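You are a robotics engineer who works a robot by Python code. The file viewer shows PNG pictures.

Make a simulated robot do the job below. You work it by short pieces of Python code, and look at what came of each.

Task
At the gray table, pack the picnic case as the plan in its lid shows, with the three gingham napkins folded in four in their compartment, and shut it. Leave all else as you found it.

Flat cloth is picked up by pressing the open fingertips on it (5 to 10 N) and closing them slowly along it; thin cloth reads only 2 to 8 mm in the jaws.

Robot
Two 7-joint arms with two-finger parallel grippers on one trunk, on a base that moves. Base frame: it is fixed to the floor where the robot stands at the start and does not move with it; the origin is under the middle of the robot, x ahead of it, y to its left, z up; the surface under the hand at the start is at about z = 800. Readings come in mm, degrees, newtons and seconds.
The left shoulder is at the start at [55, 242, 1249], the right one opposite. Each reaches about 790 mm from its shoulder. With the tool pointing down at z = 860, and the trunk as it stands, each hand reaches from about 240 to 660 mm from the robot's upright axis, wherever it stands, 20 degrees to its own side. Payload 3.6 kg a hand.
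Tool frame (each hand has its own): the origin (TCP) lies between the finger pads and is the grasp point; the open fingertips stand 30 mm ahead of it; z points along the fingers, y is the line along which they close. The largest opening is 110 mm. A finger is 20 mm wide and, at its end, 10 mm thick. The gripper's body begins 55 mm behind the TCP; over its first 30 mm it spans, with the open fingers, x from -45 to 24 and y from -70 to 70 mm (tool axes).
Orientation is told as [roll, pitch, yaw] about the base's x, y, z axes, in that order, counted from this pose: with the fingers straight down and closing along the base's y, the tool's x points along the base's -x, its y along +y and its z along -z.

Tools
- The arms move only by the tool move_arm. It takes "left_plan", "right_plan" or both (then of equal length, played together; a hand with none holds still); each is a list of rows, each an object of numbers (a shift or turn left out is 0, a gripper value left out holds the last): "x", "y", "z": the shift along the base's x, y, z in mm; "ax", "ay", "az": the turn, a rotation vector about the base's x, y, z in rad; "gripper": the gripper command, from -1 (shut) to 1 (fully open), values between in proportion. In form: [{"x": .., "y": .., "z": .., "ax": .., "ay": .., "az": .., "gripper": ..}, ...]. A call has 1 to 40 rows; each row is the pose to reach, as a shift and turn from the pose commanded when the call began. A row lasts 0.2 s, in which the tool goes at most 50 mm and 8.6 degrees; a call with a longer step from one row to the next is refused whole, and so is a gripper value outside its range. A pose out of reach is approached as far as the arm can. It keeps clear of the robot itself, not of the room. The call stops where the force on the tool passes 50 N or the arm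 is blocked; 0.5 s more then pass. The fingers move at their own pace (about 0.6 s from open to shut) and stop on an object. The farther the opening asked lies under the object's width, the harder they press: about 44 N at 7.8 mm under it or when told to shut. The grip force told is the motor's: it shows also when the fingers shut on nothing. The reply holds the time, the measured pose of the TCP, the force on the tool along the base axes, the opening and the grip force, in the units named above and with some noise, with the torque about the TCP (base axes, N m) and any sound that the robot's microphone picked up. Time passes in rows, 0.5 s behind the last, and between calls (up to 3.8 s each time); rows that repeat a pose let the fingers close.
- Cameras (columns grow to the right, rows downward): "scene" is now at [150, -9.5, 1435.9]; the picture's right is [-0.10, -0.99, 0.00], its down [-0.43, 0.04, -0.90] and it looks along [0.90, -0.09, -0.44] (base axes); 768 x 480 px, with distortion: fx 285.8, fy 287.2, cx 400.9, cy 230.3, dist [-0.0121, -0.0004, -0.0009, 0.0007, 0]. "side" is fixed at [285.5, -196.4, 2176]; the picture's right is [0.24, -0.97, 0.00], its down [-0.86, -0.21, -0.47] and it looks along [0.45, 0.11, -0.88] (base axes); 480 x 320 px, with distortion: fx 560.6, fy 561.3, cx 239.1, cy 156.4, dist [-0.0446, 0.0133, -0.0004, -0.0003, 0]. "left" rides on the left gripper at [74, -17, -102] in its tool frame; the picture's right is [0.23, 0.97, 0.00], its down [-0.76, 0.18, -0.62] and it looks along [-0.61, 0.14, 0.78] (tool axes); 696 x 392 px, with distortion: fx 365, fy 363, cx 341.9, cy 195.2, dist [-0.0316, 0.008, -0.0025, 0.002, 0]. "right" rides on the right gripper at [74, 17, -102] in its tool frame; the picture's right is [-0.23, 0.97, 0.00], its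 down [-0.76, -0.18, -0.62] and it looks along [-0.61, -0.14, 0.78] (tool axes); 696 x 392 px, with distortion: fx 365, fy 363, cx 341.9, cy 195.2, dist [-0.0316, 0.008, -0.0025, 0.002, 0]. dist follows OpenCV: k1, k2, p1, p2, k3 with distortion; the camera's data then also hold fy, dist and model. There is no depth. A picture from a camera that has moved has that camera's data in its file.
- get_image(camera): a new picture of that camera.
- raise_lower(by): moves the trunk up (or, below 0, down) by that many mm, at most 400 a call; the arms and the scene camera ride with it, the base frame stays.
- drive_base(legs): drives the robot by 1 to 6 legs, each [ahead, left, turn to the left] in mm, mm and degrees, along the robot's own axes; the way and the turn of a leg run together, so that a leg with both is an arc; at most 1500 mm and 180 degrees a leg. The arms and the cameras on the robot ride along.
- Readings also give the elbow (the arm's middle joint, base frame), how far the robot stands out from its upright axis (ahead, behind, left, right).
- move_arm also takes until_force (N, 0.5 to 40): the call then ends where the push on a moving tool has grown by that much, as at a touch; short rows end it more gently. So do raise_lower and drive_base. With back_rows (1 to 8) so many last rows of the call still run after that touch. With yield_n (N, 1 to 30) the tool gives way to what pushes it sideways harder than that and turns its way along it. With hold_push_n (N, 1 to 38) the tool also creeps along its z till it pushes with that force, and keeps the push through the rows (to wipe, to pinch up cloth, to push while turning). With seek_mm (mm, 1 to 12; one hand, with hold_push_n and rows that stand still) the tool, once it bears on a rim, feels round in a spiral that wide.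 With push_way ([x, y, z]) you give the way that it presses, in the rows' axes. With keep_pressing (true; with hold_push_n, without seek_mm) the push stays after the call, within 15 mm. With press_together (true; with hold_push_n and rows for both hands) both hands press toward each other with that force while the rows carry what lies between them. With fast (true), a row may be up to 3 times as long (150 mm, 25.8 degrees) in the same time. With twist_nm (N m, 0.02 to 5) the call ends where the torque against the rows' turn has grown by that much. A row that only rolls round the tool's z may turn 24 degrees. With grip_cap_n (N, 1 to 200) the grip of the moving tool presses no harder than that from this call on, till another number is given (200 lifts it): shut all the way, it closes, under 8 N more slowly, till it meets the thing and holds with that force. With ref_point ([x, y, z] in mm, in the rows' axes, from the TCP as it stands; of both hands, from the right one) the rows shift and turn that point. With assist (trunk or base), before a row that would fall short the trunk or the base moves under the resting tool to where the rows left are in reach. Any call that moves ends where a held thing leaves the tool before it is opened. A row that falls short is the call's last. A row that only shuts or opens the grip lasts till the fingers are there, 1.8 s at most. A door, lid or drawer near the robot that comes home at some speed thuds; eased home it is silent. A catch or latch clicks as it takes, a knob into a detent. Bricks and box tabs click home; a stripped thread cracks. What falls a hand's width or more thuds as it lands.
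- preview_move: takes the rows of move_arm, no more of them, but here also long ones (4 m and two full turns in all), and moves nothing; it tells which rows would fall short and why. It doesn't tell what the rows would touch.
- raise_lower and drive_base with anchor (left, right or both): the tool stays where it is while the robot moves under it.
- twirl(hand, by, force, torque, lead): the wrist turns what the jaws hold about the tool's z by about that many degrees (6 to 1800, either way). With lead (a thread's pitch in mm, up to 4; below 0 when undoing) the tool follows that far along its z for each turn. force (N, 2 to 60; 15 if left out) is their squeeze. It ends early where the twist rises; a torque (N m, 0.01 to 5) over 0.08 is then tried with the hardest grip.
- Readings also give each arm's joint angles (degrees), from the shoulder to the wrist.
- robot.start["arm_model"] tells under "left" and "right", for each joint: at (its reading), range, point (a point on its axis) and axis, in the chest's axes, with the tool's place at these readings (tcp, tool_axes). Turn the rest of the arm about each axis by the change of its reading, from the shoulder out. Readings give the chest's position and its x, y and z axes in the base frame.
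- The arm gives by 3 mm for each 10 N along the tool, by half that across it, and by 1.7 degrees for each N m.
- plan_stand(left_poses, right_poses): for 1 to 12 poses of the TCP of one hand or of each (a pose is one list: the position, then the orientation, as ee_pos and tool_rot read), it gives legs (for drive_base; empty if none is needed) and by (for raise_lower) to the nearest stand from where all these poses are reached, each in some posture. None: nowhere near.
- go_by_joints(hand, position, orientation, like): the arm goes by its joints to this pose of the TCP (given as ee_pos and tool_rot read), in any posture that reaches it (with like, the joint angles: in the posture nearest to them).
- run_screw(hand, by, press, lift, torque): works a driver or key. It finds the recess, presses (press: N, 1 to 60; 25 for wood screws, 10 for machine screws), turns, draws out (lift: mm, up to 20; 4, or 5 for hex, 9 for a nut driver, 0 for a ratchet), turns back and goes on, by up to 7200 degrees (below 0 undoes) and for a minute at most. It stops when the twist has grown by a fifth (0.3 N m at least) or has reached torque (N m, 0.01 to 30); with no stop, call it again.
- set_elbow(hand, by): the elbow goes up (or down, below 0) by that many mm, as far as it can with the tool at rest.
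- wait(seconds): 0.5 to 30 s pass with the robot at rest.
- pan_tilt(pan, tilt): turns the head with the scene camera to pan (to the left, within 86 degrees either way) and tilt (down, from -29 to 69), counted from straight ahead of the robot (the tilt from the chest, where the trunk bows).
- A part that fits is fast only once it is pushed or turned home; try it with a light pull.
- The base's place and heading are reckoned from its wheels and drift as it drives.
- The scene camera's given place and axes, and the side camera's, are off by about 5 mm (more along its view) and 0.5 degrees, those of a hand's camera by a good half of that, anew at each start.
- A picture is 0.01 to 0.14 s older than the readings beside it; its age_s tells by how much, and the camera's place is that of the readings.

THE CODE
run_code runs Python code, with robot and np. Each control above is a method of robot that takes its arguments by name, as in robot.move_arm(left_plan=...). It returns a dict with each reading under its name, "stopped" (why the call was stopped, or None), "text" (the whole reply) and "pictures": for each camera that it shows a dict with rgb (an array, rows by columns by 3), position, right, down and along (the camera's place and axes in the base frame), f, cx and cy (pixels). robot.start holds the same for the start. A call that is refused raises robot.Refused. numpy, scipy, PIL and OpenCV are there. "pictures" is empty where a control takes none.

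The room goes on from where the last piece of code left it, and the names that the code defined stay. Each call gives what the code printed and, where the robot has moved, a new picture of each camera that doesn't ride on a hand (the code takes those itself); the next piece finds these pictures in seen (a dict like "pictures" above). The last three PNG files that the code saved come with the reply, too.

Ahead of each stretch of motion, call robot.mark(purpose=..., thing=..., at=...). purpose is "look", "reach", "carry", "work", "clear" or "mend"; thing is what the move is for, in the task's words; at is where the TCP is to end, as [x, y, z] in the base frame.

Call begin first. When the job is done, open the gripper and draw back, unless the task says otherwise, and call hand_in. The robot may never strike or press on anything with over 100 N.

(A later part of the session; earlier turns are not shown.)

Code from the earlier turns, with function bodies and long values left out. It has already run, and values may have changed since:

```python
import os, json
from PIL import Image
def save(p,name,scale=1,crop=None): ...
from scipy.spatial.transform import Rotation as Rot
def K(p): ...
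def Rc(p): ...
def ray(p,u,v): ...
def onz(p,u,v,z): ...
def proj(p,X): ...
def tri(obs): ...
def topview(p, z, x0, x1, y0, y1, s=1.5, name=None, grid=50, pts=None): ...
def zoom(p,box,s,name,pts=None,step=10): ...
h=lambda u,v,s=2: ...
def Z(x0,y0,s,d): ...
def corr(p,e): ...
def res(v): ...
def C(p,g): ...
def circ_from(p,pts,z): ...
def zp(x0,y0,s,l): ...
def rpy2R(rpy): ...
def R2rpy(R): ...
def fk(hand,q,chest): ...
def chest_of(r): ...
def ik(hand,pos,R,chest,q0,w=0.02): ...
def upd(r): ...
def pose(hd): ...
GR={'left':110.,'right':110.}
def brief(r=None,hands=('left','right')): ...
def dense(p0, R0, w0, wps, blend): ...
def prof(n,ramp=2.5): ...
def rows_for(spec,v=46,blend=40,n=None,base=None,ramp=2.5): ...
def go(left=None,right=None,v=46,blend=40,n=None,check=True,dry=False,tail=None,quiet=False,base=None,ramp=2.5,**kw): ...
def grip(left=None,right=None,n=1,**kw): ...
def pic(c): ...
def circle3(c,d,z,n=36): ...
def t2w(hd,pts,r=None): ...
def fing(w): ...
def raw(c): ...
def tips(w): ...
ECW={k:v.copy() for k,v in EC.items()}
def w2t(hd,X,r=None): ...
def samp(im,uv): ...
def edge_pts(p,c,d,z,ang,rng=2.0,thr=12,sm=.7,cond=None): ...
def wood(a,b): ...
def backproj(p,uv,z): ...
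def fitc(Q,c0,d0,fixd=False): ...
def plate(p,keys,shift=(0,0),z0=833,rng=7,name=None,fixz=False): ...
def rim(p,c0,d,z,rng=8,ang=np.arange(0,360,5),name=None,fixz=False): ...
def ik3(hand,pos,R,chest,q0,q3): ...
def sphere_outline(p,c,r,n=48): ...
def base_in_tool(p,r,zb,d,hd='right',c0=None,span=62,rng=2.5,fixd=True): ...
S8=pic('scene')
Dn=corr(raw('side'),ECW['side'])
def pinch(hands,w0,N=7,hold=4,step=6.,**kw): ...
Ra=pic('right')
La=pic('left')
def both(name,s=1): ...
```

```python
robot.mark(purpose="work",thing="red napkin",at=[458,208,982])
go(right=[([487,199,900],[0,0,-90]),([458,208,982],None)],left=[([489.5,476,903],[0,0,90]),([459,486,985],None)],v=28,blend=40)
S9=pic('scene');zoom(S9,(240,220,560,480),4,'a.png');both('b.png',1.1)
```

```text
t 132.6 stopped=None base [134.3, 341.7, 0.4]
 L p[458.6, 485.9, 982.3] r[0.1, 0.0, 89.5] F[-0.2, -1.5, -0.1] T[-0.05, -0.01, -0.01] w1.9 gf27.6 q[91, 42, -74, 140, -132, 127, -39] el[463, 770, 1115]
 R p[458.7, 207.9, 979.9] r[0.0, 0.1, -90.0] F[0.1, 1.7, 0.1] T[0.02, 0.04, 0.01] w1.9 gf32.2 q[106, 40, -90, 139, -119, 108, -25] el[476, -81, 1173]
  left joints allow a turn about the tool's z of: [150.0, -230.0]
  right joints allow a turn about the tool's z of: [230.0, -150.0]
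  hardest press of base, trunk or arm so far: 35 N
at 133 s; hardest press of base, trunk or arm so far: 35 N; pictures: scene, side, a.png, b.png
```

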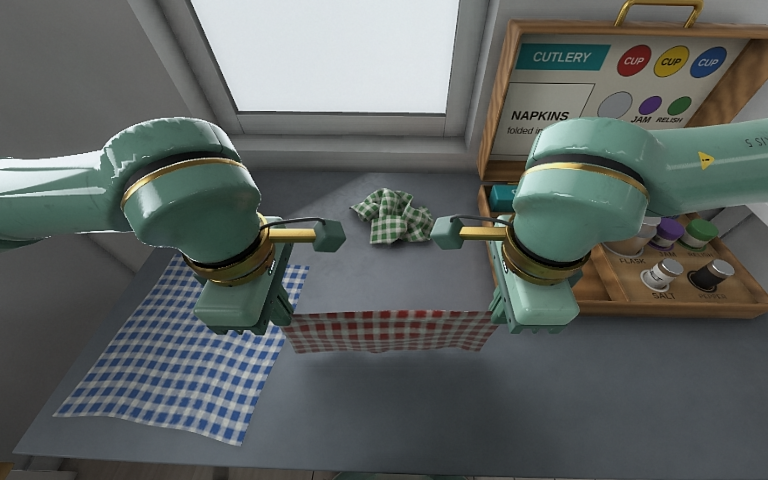

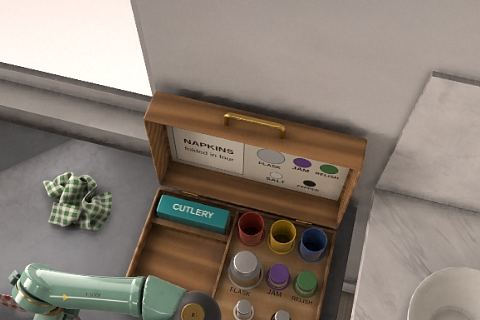

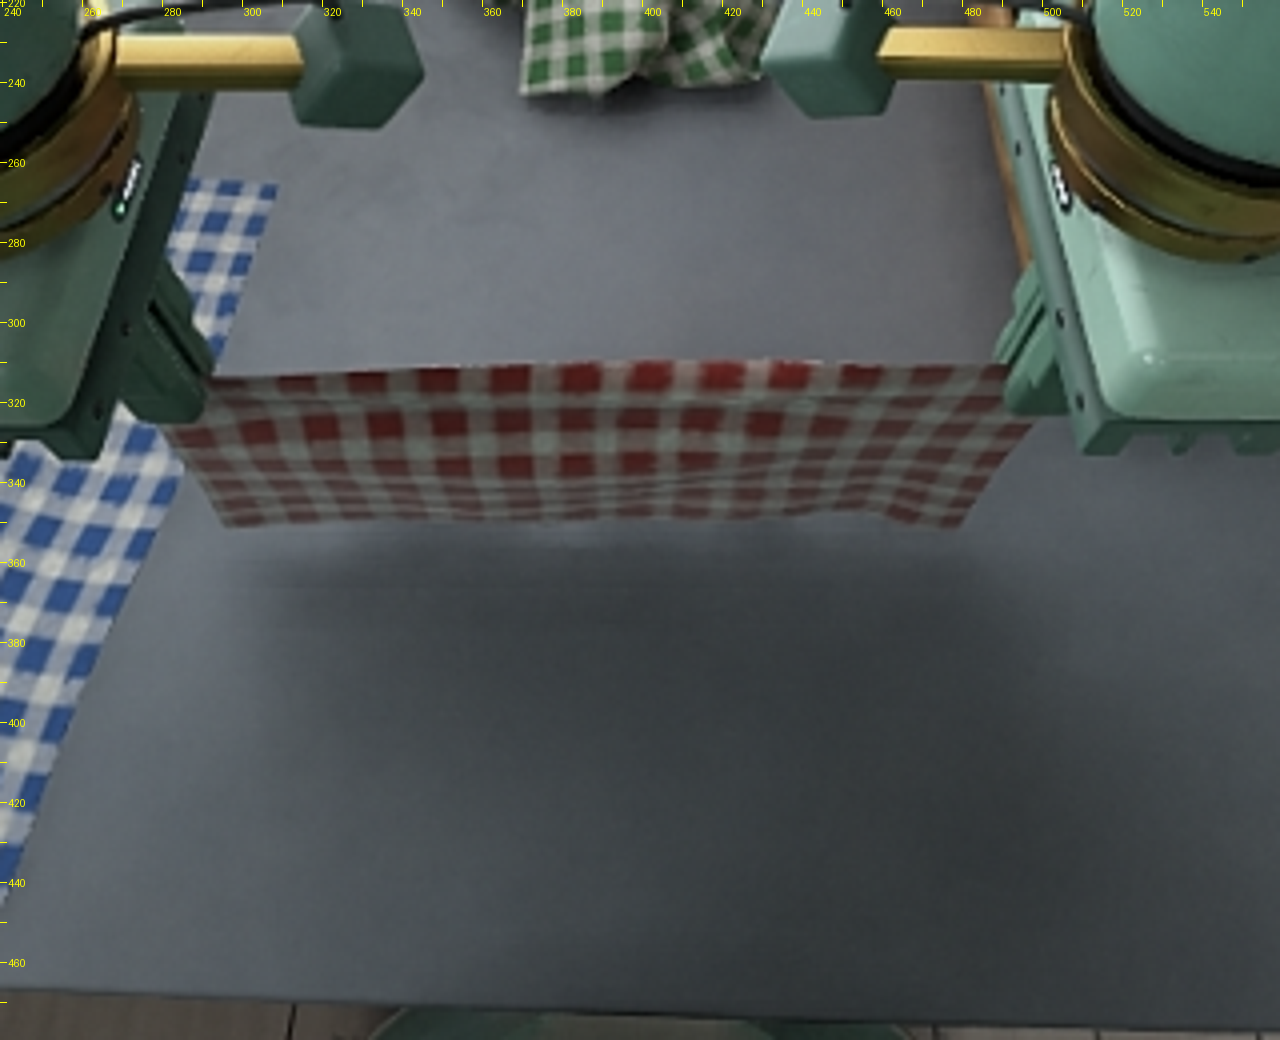

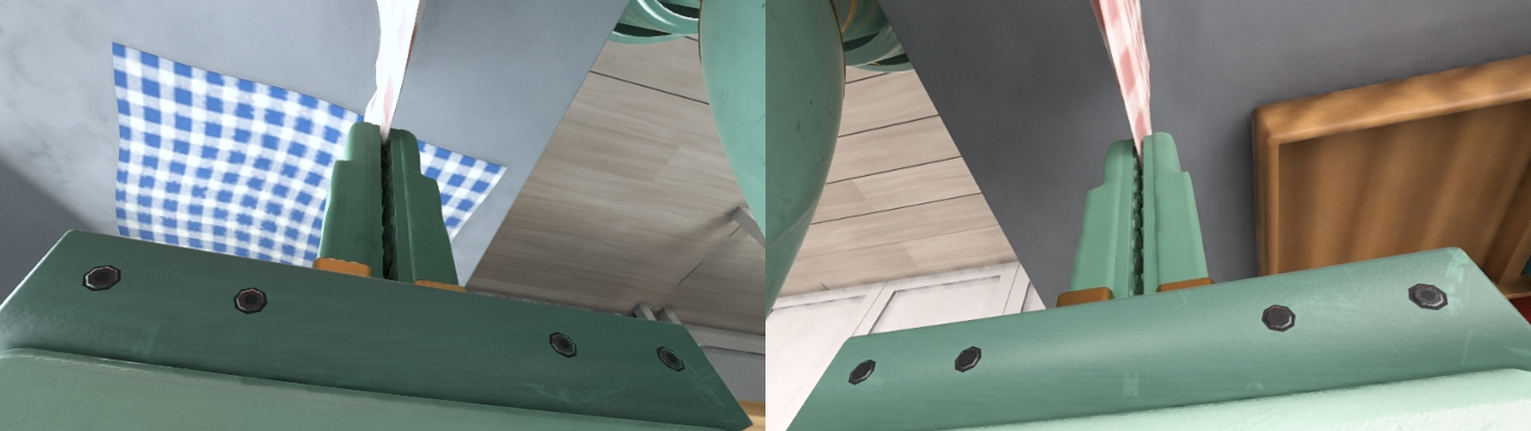

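```python
def Ry(a): return Rot.from_euler('y',a,degrees=True).as_matrix()
def Rx(a): return Rot.from_euler('x',a,degrees=True).as_matrix()
def Rz(a): return Rot.from_euler('z',a,degrees=True).as_matrix()
def tip(p,R,w=None): return (np.array(p,float)-30*R[:,2],R,w)
RR=rpy2R([0,0,-90]);RL=rpy2R([0,0,90])
robot.mark(purpose="work",thing="red napkin",at=[625,209,841])
path=[(490,934,5),(560,868,17),(597,822,24),(615,814,25)]
go(right=[tip([x,208.5,z],Ry(a)@RR) for x,z,a in path],left=[tip([x,485.5,z+3],Ry(a)@RL) for x,z,a in path],v=22,blend=20)
S9=pic('scene');zoom(S9,(270,220,530,400),5,'a.png');both('b.png',1.1)
```

```text
t 136.0 stopped=None base [134.3, 341.8, 0.4]
 L p[628.2, 486.0, 843.6] r[25.0, -0.1, 90.4] F[-0.4, -1.4, 0.1] T[-0.09, -0.06, 0.03] w1.9 gf27.7 q[85, 24, -89, 73, -124, 120, -82] el[502, 682, 1070]
 R p[627.2, 208.6, 840.9] r[-25.1, 0.1, -89.9] F[0.1, 1.7, 0.3] T[0.04, -0.03, -0.02] w1.9 gf31.6 q[93, 22, -104, 72, -106, 107, -75] el[516, 9, 1102]
  left joints allow a turn about the tool's z of: [90.0, -270.0]
  right joints allow a turn about the tool's z of: [270.0, -90.0]
  hardest press of base, trunk or arm so far: 35 N
at 136 s; hardest press of base, trunk or arm so far: 35 N; pictures: scene, side, a.png, b.png
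```

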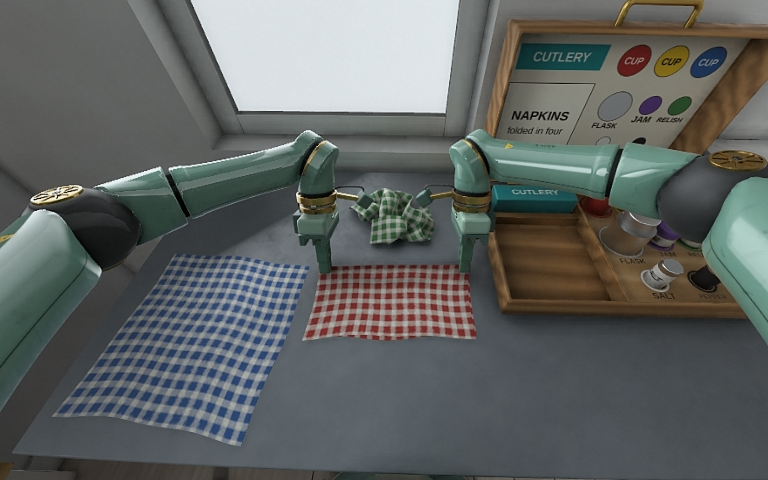

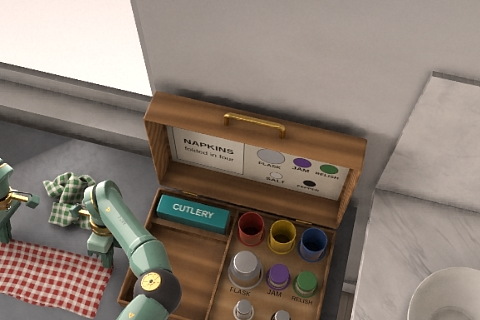

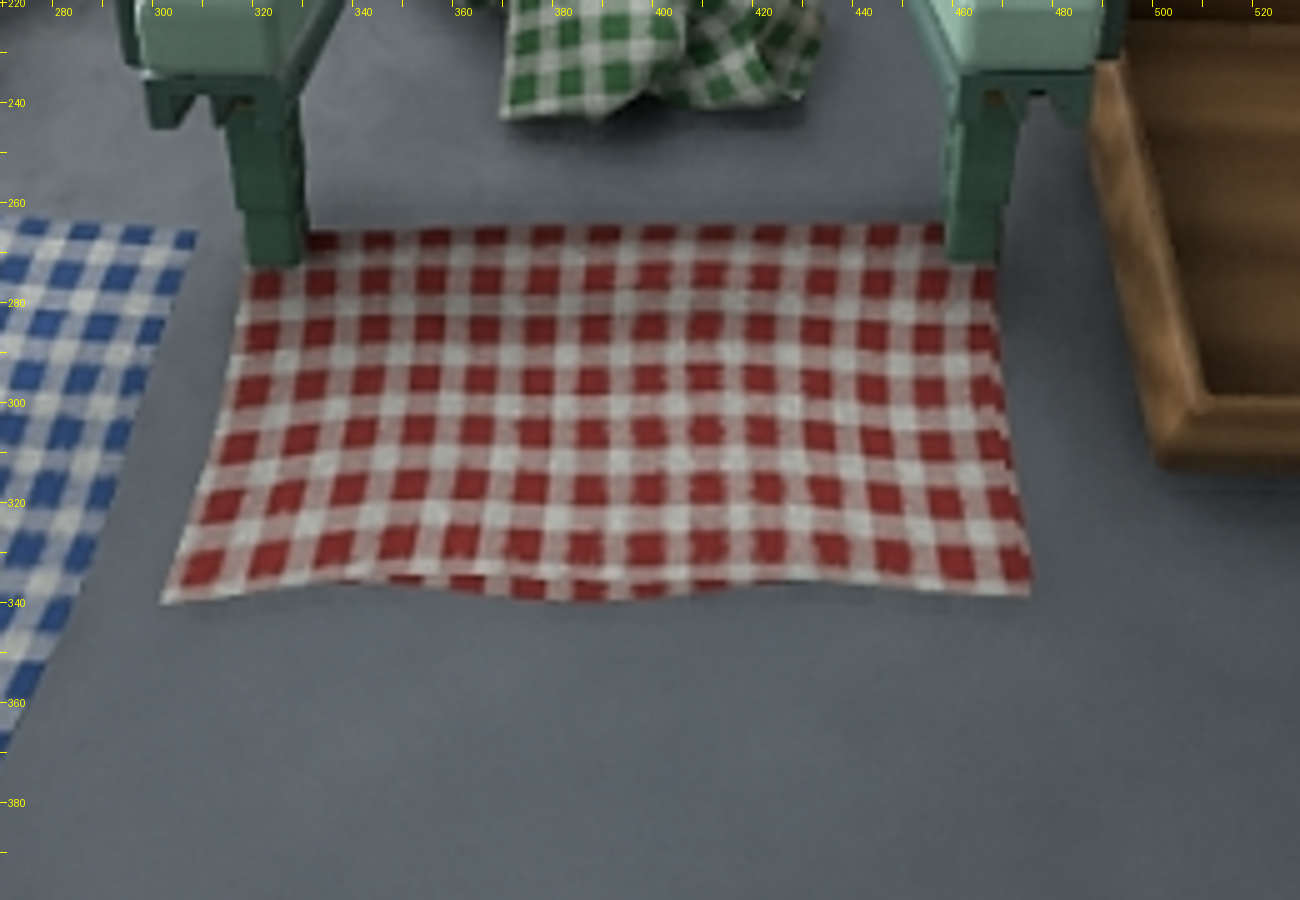

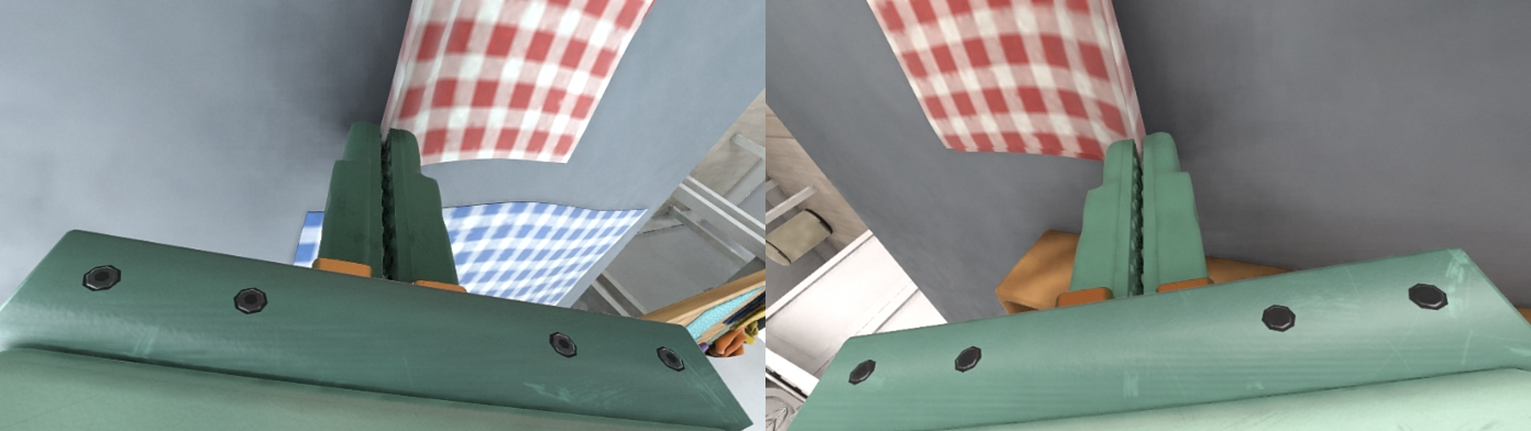

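```python
robot.mark(purpose="clear",thing="red napkin",at=[650,209,890])
def rel(y,R,dz): return [tip([617,y,815+dz],Ry(25)@R,22),tip([640,y,840+dz],Ry(25)@R,30),tip([645,y,880+dz],Ry(15)@R,40)]
pl=rows_for({'right':[tip([617,208.5,815],Ry(25)@RR,22)],'left':[tip([617,485.5,818],Ry(25)@RL,22)]},n=1)
go(right=[tip([617,208.5,815],Ry(25)@RR,22)],left=[tip([617,485.5,818],Ry(25)@RL,22)],n=2,quiet=True)
robot.mark(purpose="reach",thing="red napkin, middle of the half-folded strip",at=[555,345,833])
go(right=[tip([640,208.5,838],Ry(25)@RR,28),tip([640,230,890],Ry(12)@rpy2R([0,0,-75]),40),([556,345,915],[0,0,0],50)],
   left=[tip([640,485.5,841],Ry(25)@RL,28),tip([640,510,893],Ry(12)@RL,40),([520,800,950],[0,0,85],50)],blend=[15,35])
S9=pic('scene');Ra=pic('right');topview(Ra,802,440,680,160,530,3.5,'a.png',grid=20);topview(S9,804,440,680,160,530,3.5,'b.png',grid=20)
```

```text
t 140.4 stopped=None base [134.3, 341.7, 0.4]
 L p[519.7, 800.4, 950.0] r[-0.1, 0.1, 85.0] F[-0.2, 0.1, 0.0] T[-0.02, -0.01, 0.01] w48.0 gf0.0 q[93, 90, -84, 114, -125, 107, -105] el[244, 891, 1148]
 R p[556.1, 344.9, 915.5] r[0.4, 0.4, 0.0] F[0.5, 0.0, 0.1] T[-0.01, 0.07, 0.0] w48.0 gf0.0 q[105, 12, -103, 102, -115, 92, -117] el[529, 62, 1167]
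  left joints allow a turn about the tool's z of: [60.0, -270.0]
  right joints allow a turn about the tool's z of: [320.0, -60.0]
  hardest press of base, trunk or arm so far: 35 N
at 140 s; hardest press of base, trunk or arm so far: 35 N; pictures: scene, side, a.png, b.png
```

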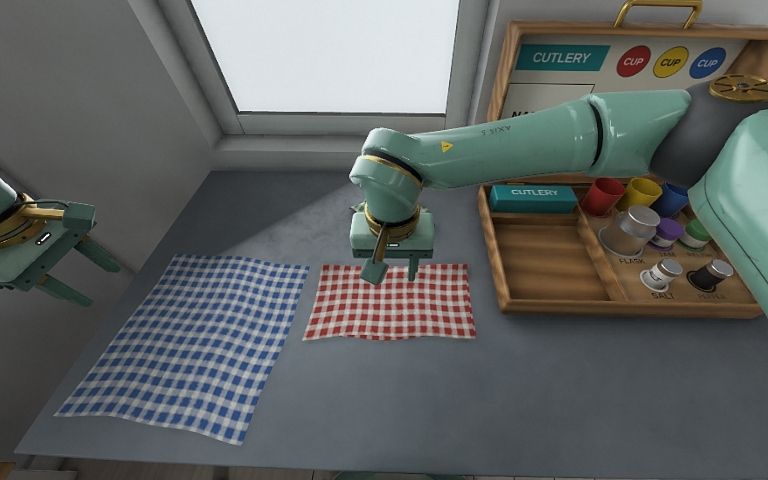

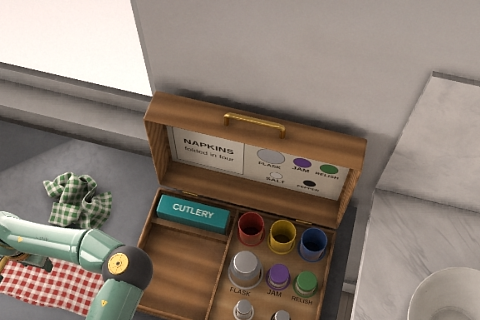

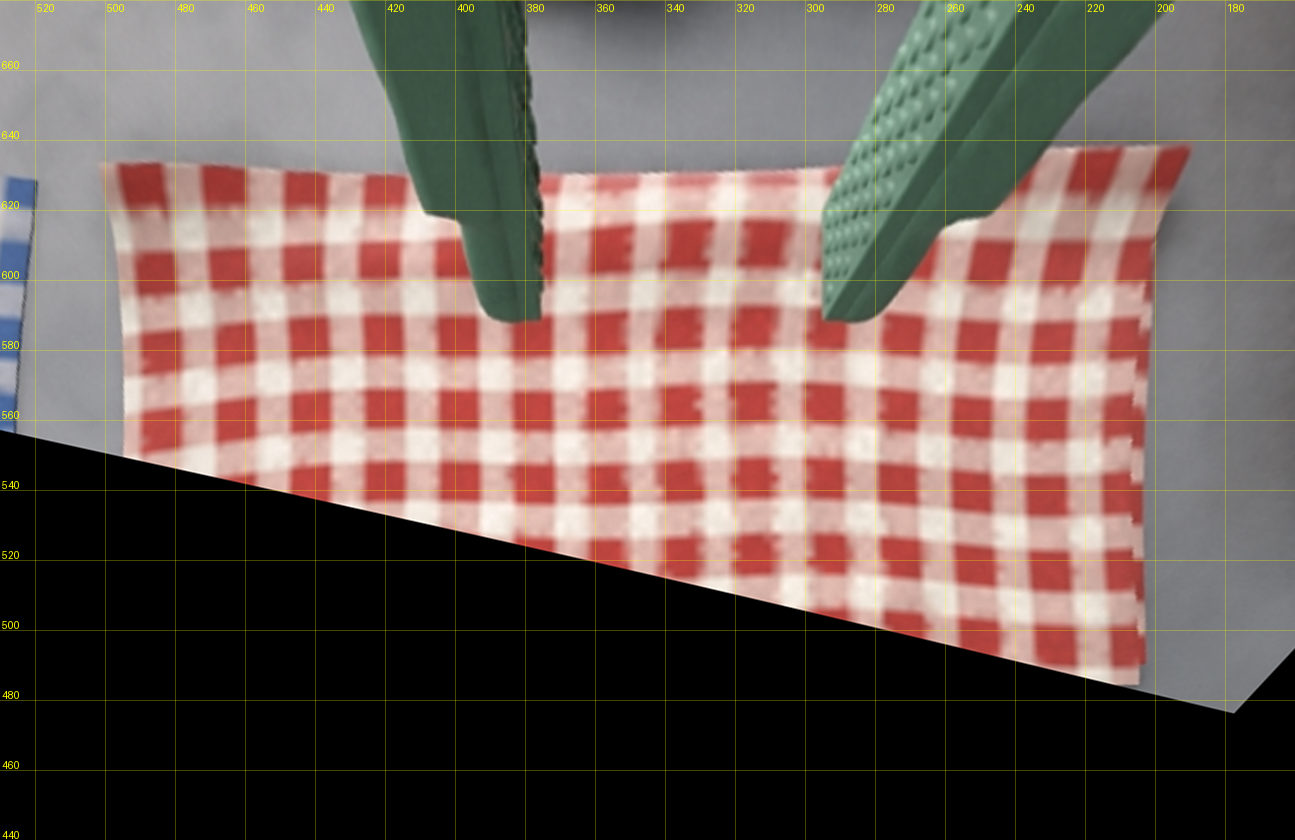

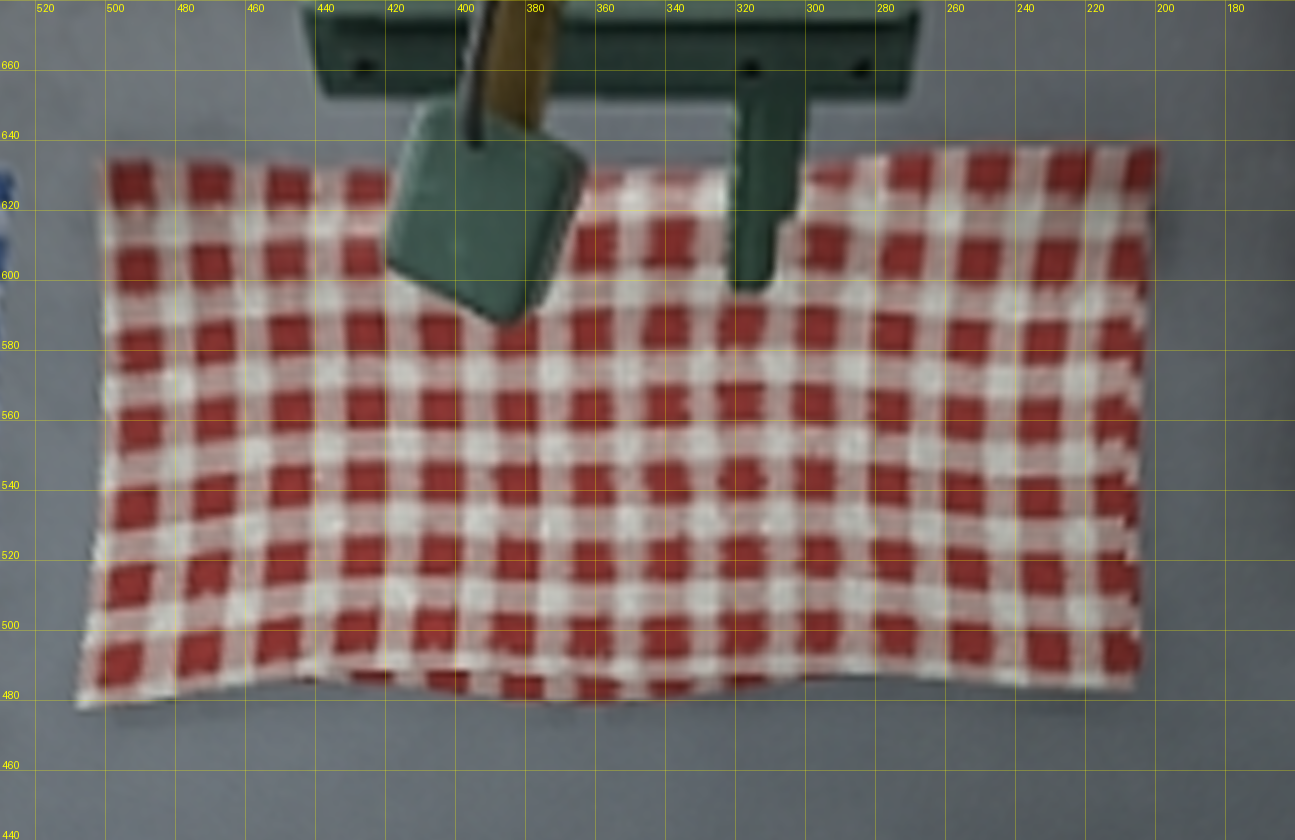

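```python
go(right=[([556,348.7,838],[0,0,0],50)],v=30,quiet=True)
robot.mark(purpose="work",thing="red napkin",at=[556,348.7,831])
r=pinch(('right',),50,hold=3)
S9=pic('scene');zoom(S9,(270,220,530,400),4,'a.png');save(pic('right'),'b.png',1.5)
```

```text
t 145.9 stopped=None base [134.3, 341.8, 0.4]
 R p[555.7, 349.7, 830.3] r[-0.1, -0.2, 0.1] F[-0.4, -0.6, 7.0] T[-0.03, 0.06, 0.01] w1.9 gf31.2 q[96, 9, -109, 97, -122, 85, -114] el[529, 78, 1117]
  left_mean force: [-0.2, 0.0, 0.3]
  right_mean force: [0.21, -0.42, 5.76]
  right joints allow a turn about the tool's z of: [310.0, -60.0]
  hardest press of base, trunk or arm so far: 35 N
at 146 s; hardest press of base, trunk or arm so far: 35 N; pictures: scene, side, a.png, b.png
```

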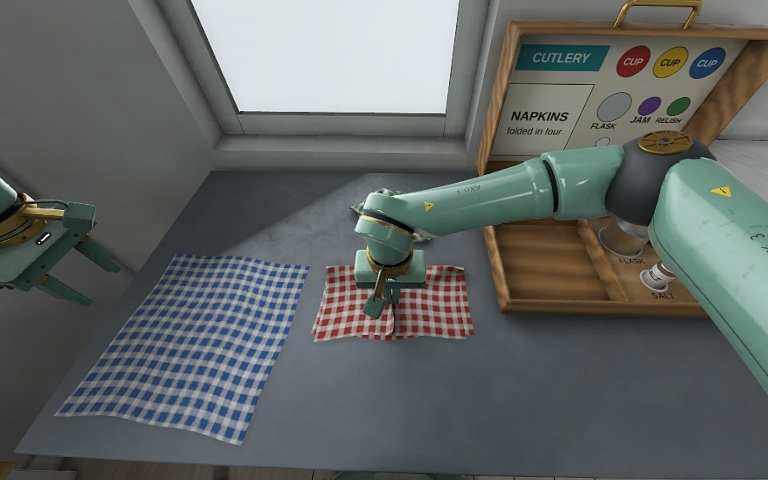

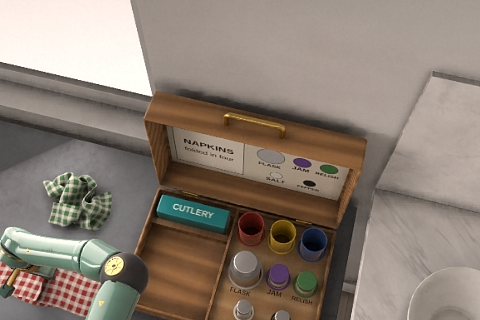

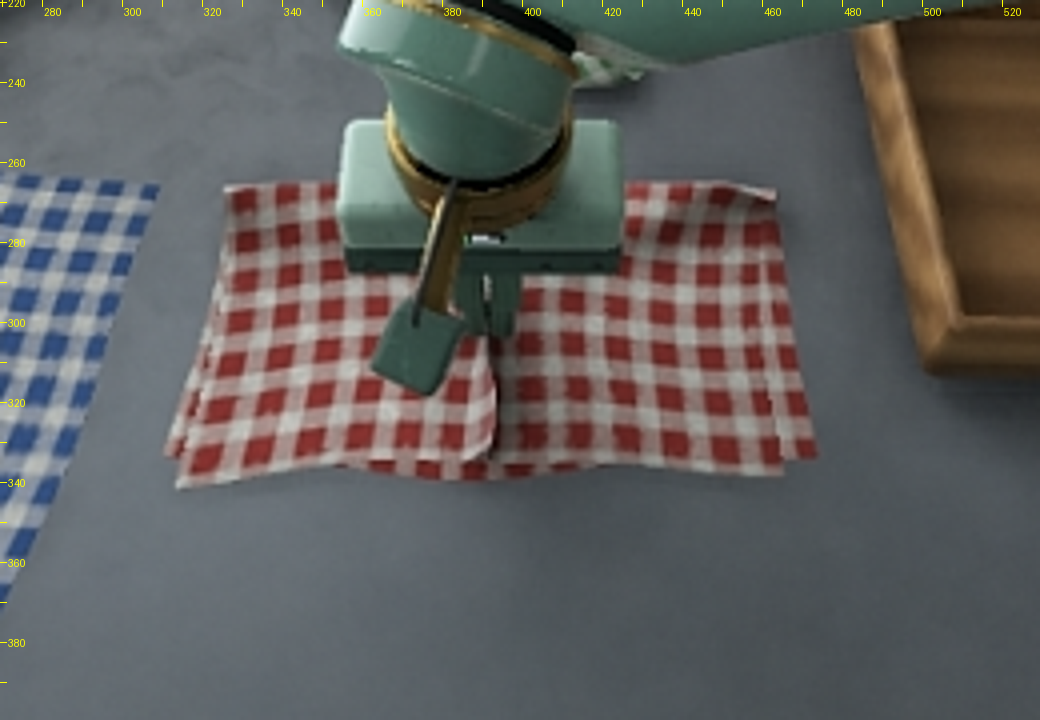

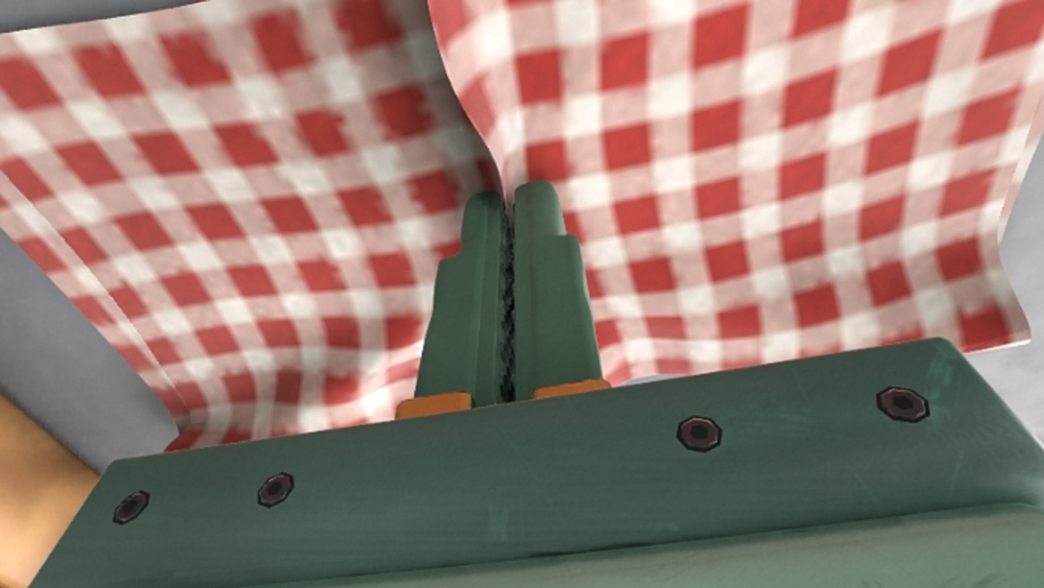

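```python
topview(S9,804,440,680,160,530,3.5,'a.png',grid=20)
topview(pic('right'),802,480,680,180,520,4,'b.png',grid=20)
Dn=corr(raw('side'),ECW['side']);zoom(Dn,(0,220,130,320),9,'c.png')
```

```text
at 146 s; hardest press of base, trunk or arm so far: 35 N; pictures: a.png, b.png, c.png
```

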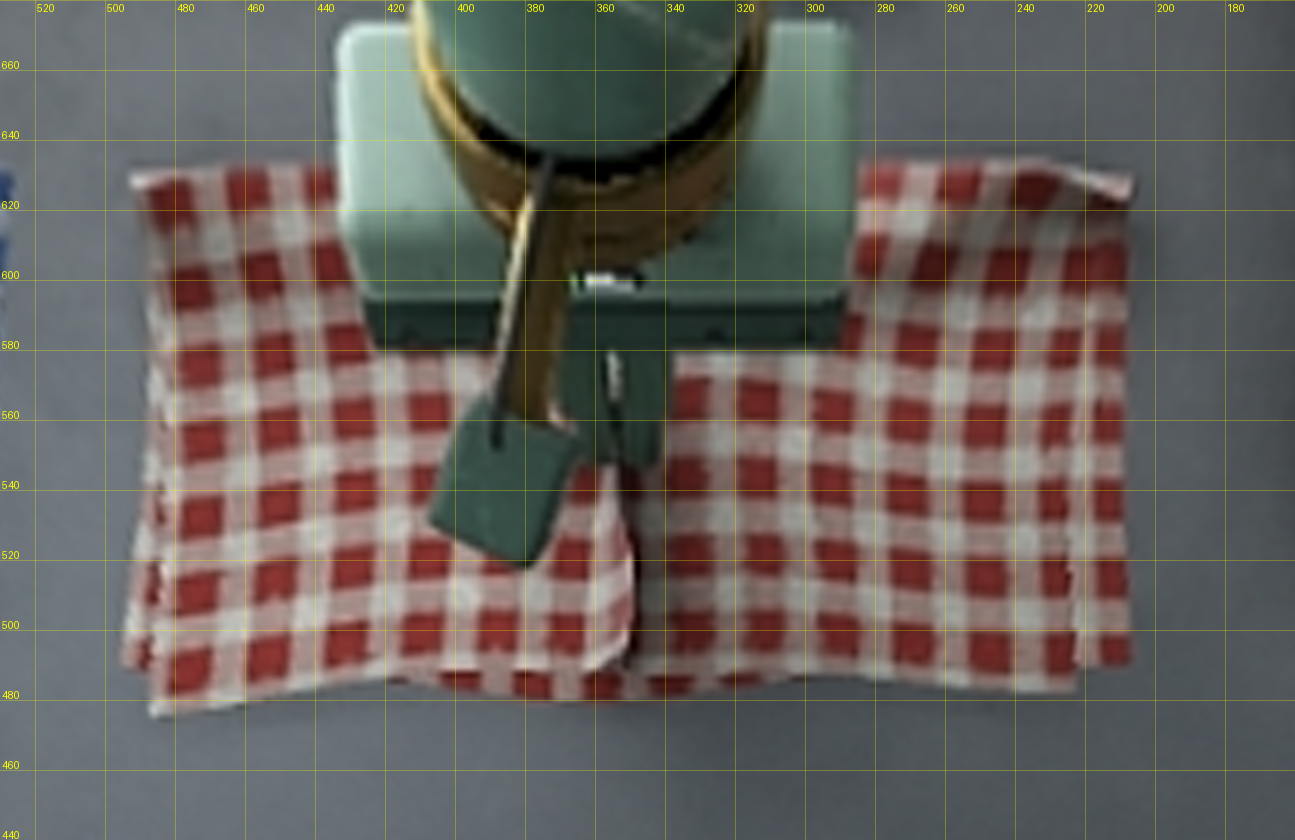

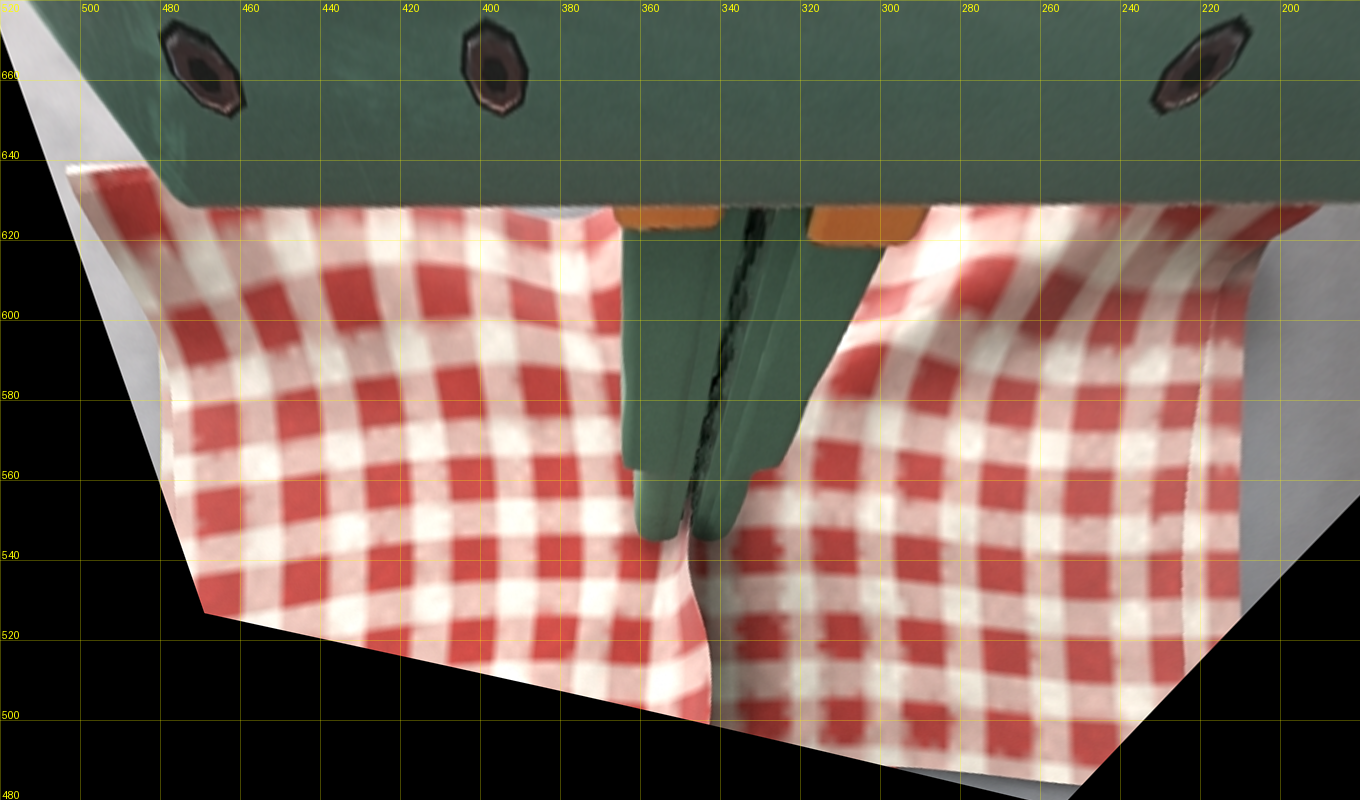

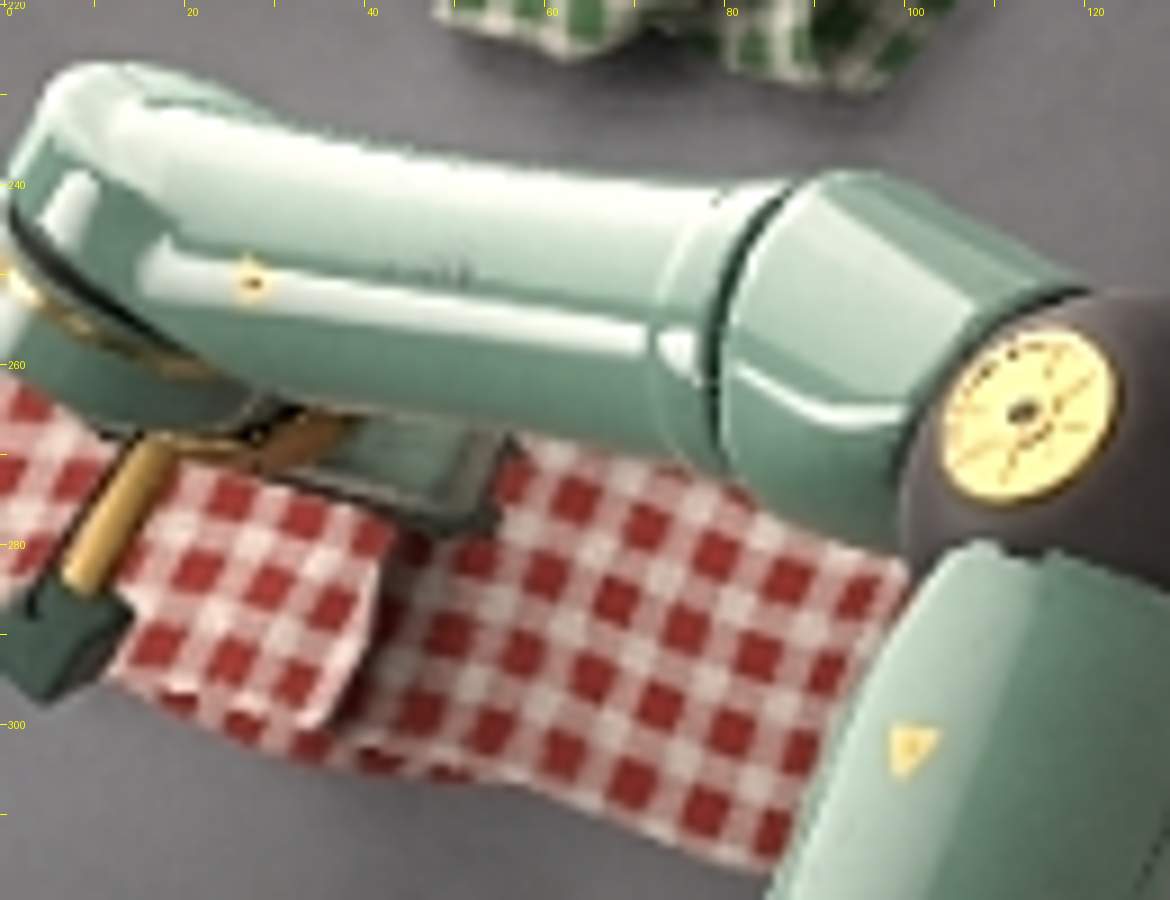

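```python
go(right=[([556,349.5,867],[0,0,0])],v=18)
S9=pic('scene');topview(S9,804,440,680,160,530,3.5,'a.png',grid=20);save(pic('right'),'b.png',1.5)
```

```text
t 147.2 stopped=None base [134.3, 341.8, 0.4]
 R p[555.8, 348.9, 864.0] r[-0.1, -0.2, 0.1] F[0.5, 0.2, 0.0] T[-0.04, 0.06, 0.0] w1.9 gf30.6 q[100, 10, -107, 100, -119, 87, -114] el[530, 73, 1139]
  right joints allow a turn about the tool's z of: [310.0, -60.0]
  hardest press of base, trunk or arm so far: 35 N
at 147 s; hardest press of base, trunk or arm so far: 35 N; pictures: scene, side, a.png, b.png
```

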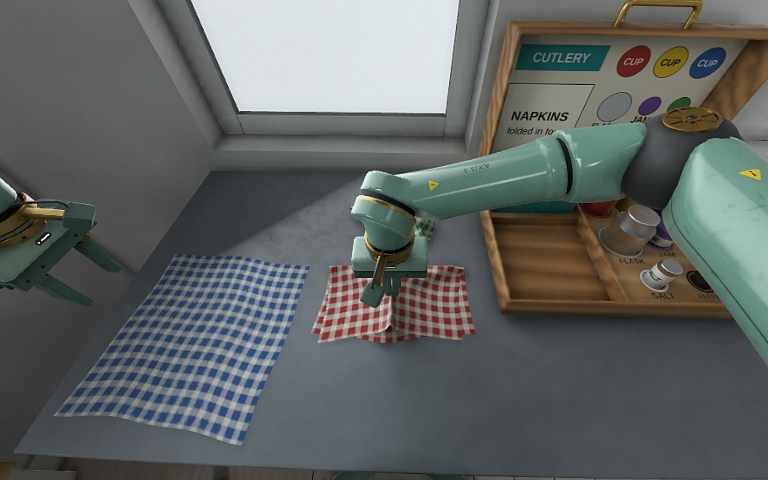

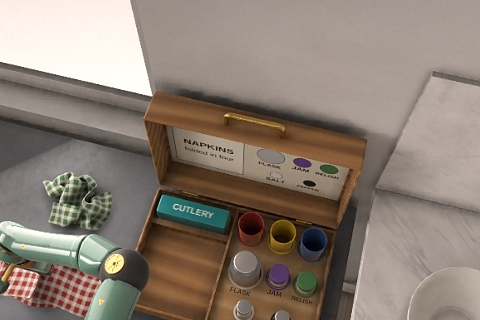

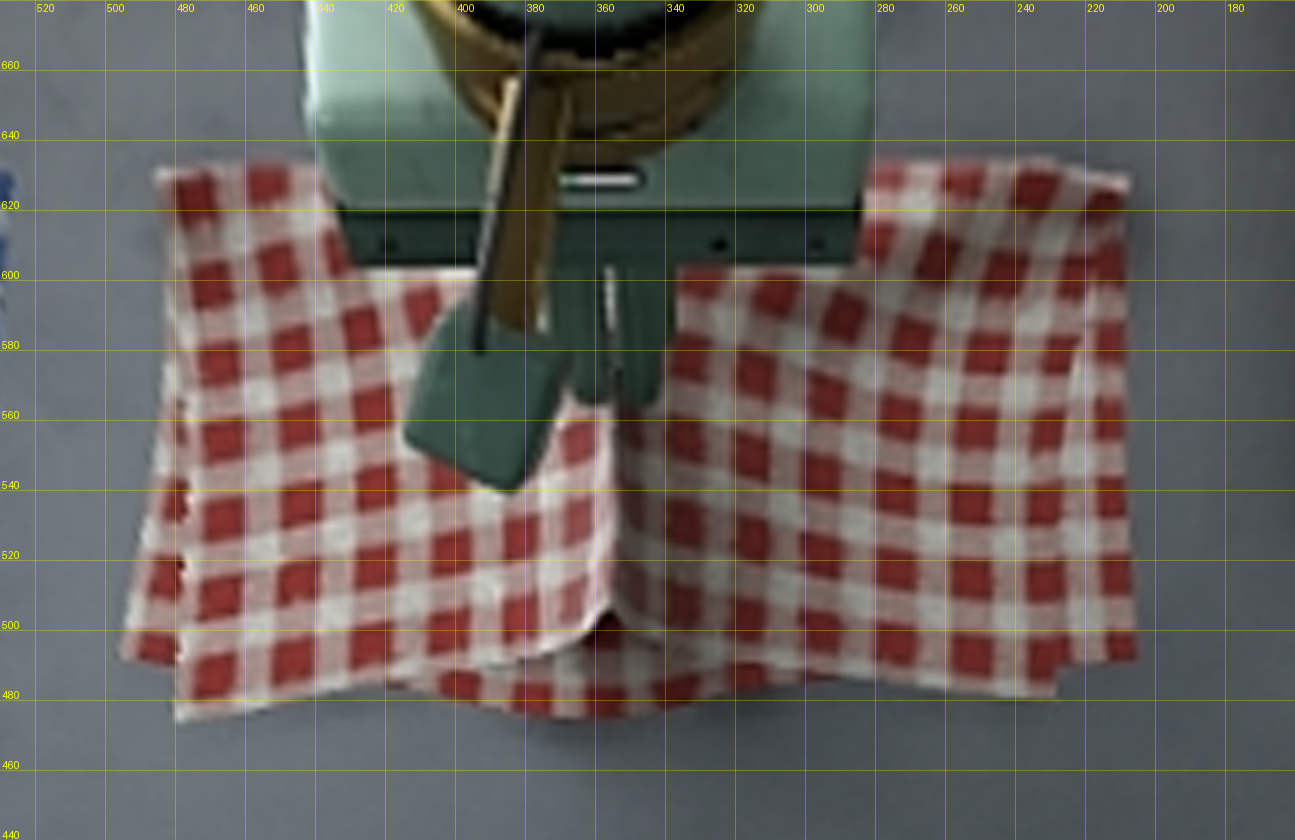

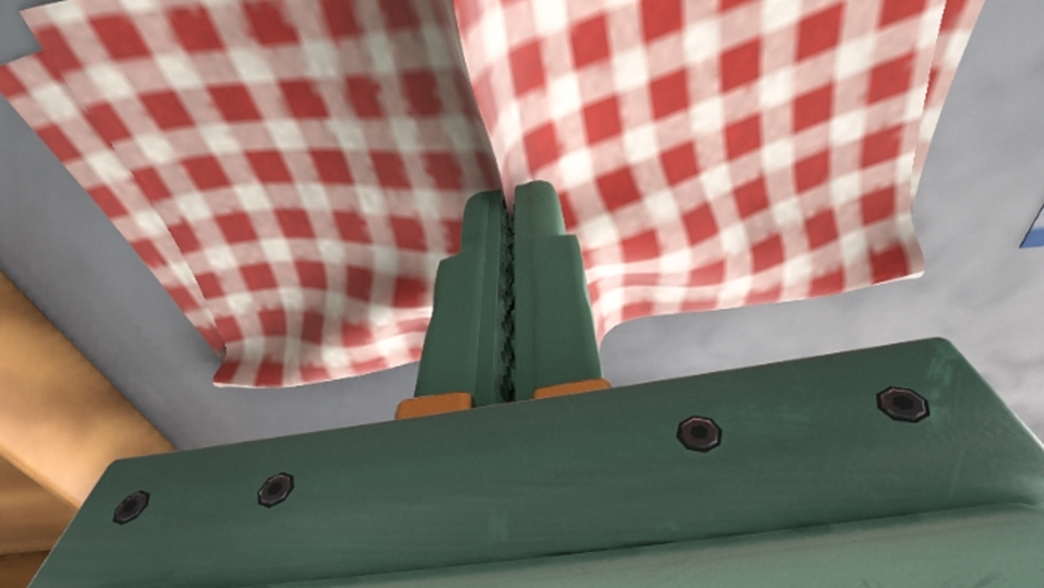

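```python
robot.mark(purpose="mend",thing="red napkin, smooth the pleat",at=[556,349,831])
go(right=[([556,349,834],[0,0,0])],v=18,quiet=True)
ws=[0,0]+list(np.arange(10,75,8.))+[74]
r=upd(robot.move_arm(right_plan=[dict(gripper=float(w/55-1)) for w in ws],hold_push_n=5));GR['right']=74;brief(r,('right',))
S9=pic('scene');topview(S9,804,440,680,160,530,3.5,'a.png',grid=20);save(pic('right'),'b.png',1.5)
```

```text
t 151.0 stopped=None base [134.3, 341.8, 0.4]
 R p[555.9, 349.4, 830.3] r[-0.1, 0.0, -0.5] F[-0.1, 1.2, 4.3] T[-0.05, 0.11, -0.02] w74.1 gf0.1 q[97, 9, -109, 97, -121, 84, -113] el[529, 78, 1118]
  left_mean force: [-0.17, 0.18, 0.18]
  right_mean force: [0.18, 0.17, 3.09]
  right joints allow a turn about the tool's z of: [310.0, -60.0]
  hardest press of base, trunk or arm so far: 35 N
at 151 s; hardest press of base, trunk or arm so far: 35 N; pictures: scene, side, a.png, b.png
```

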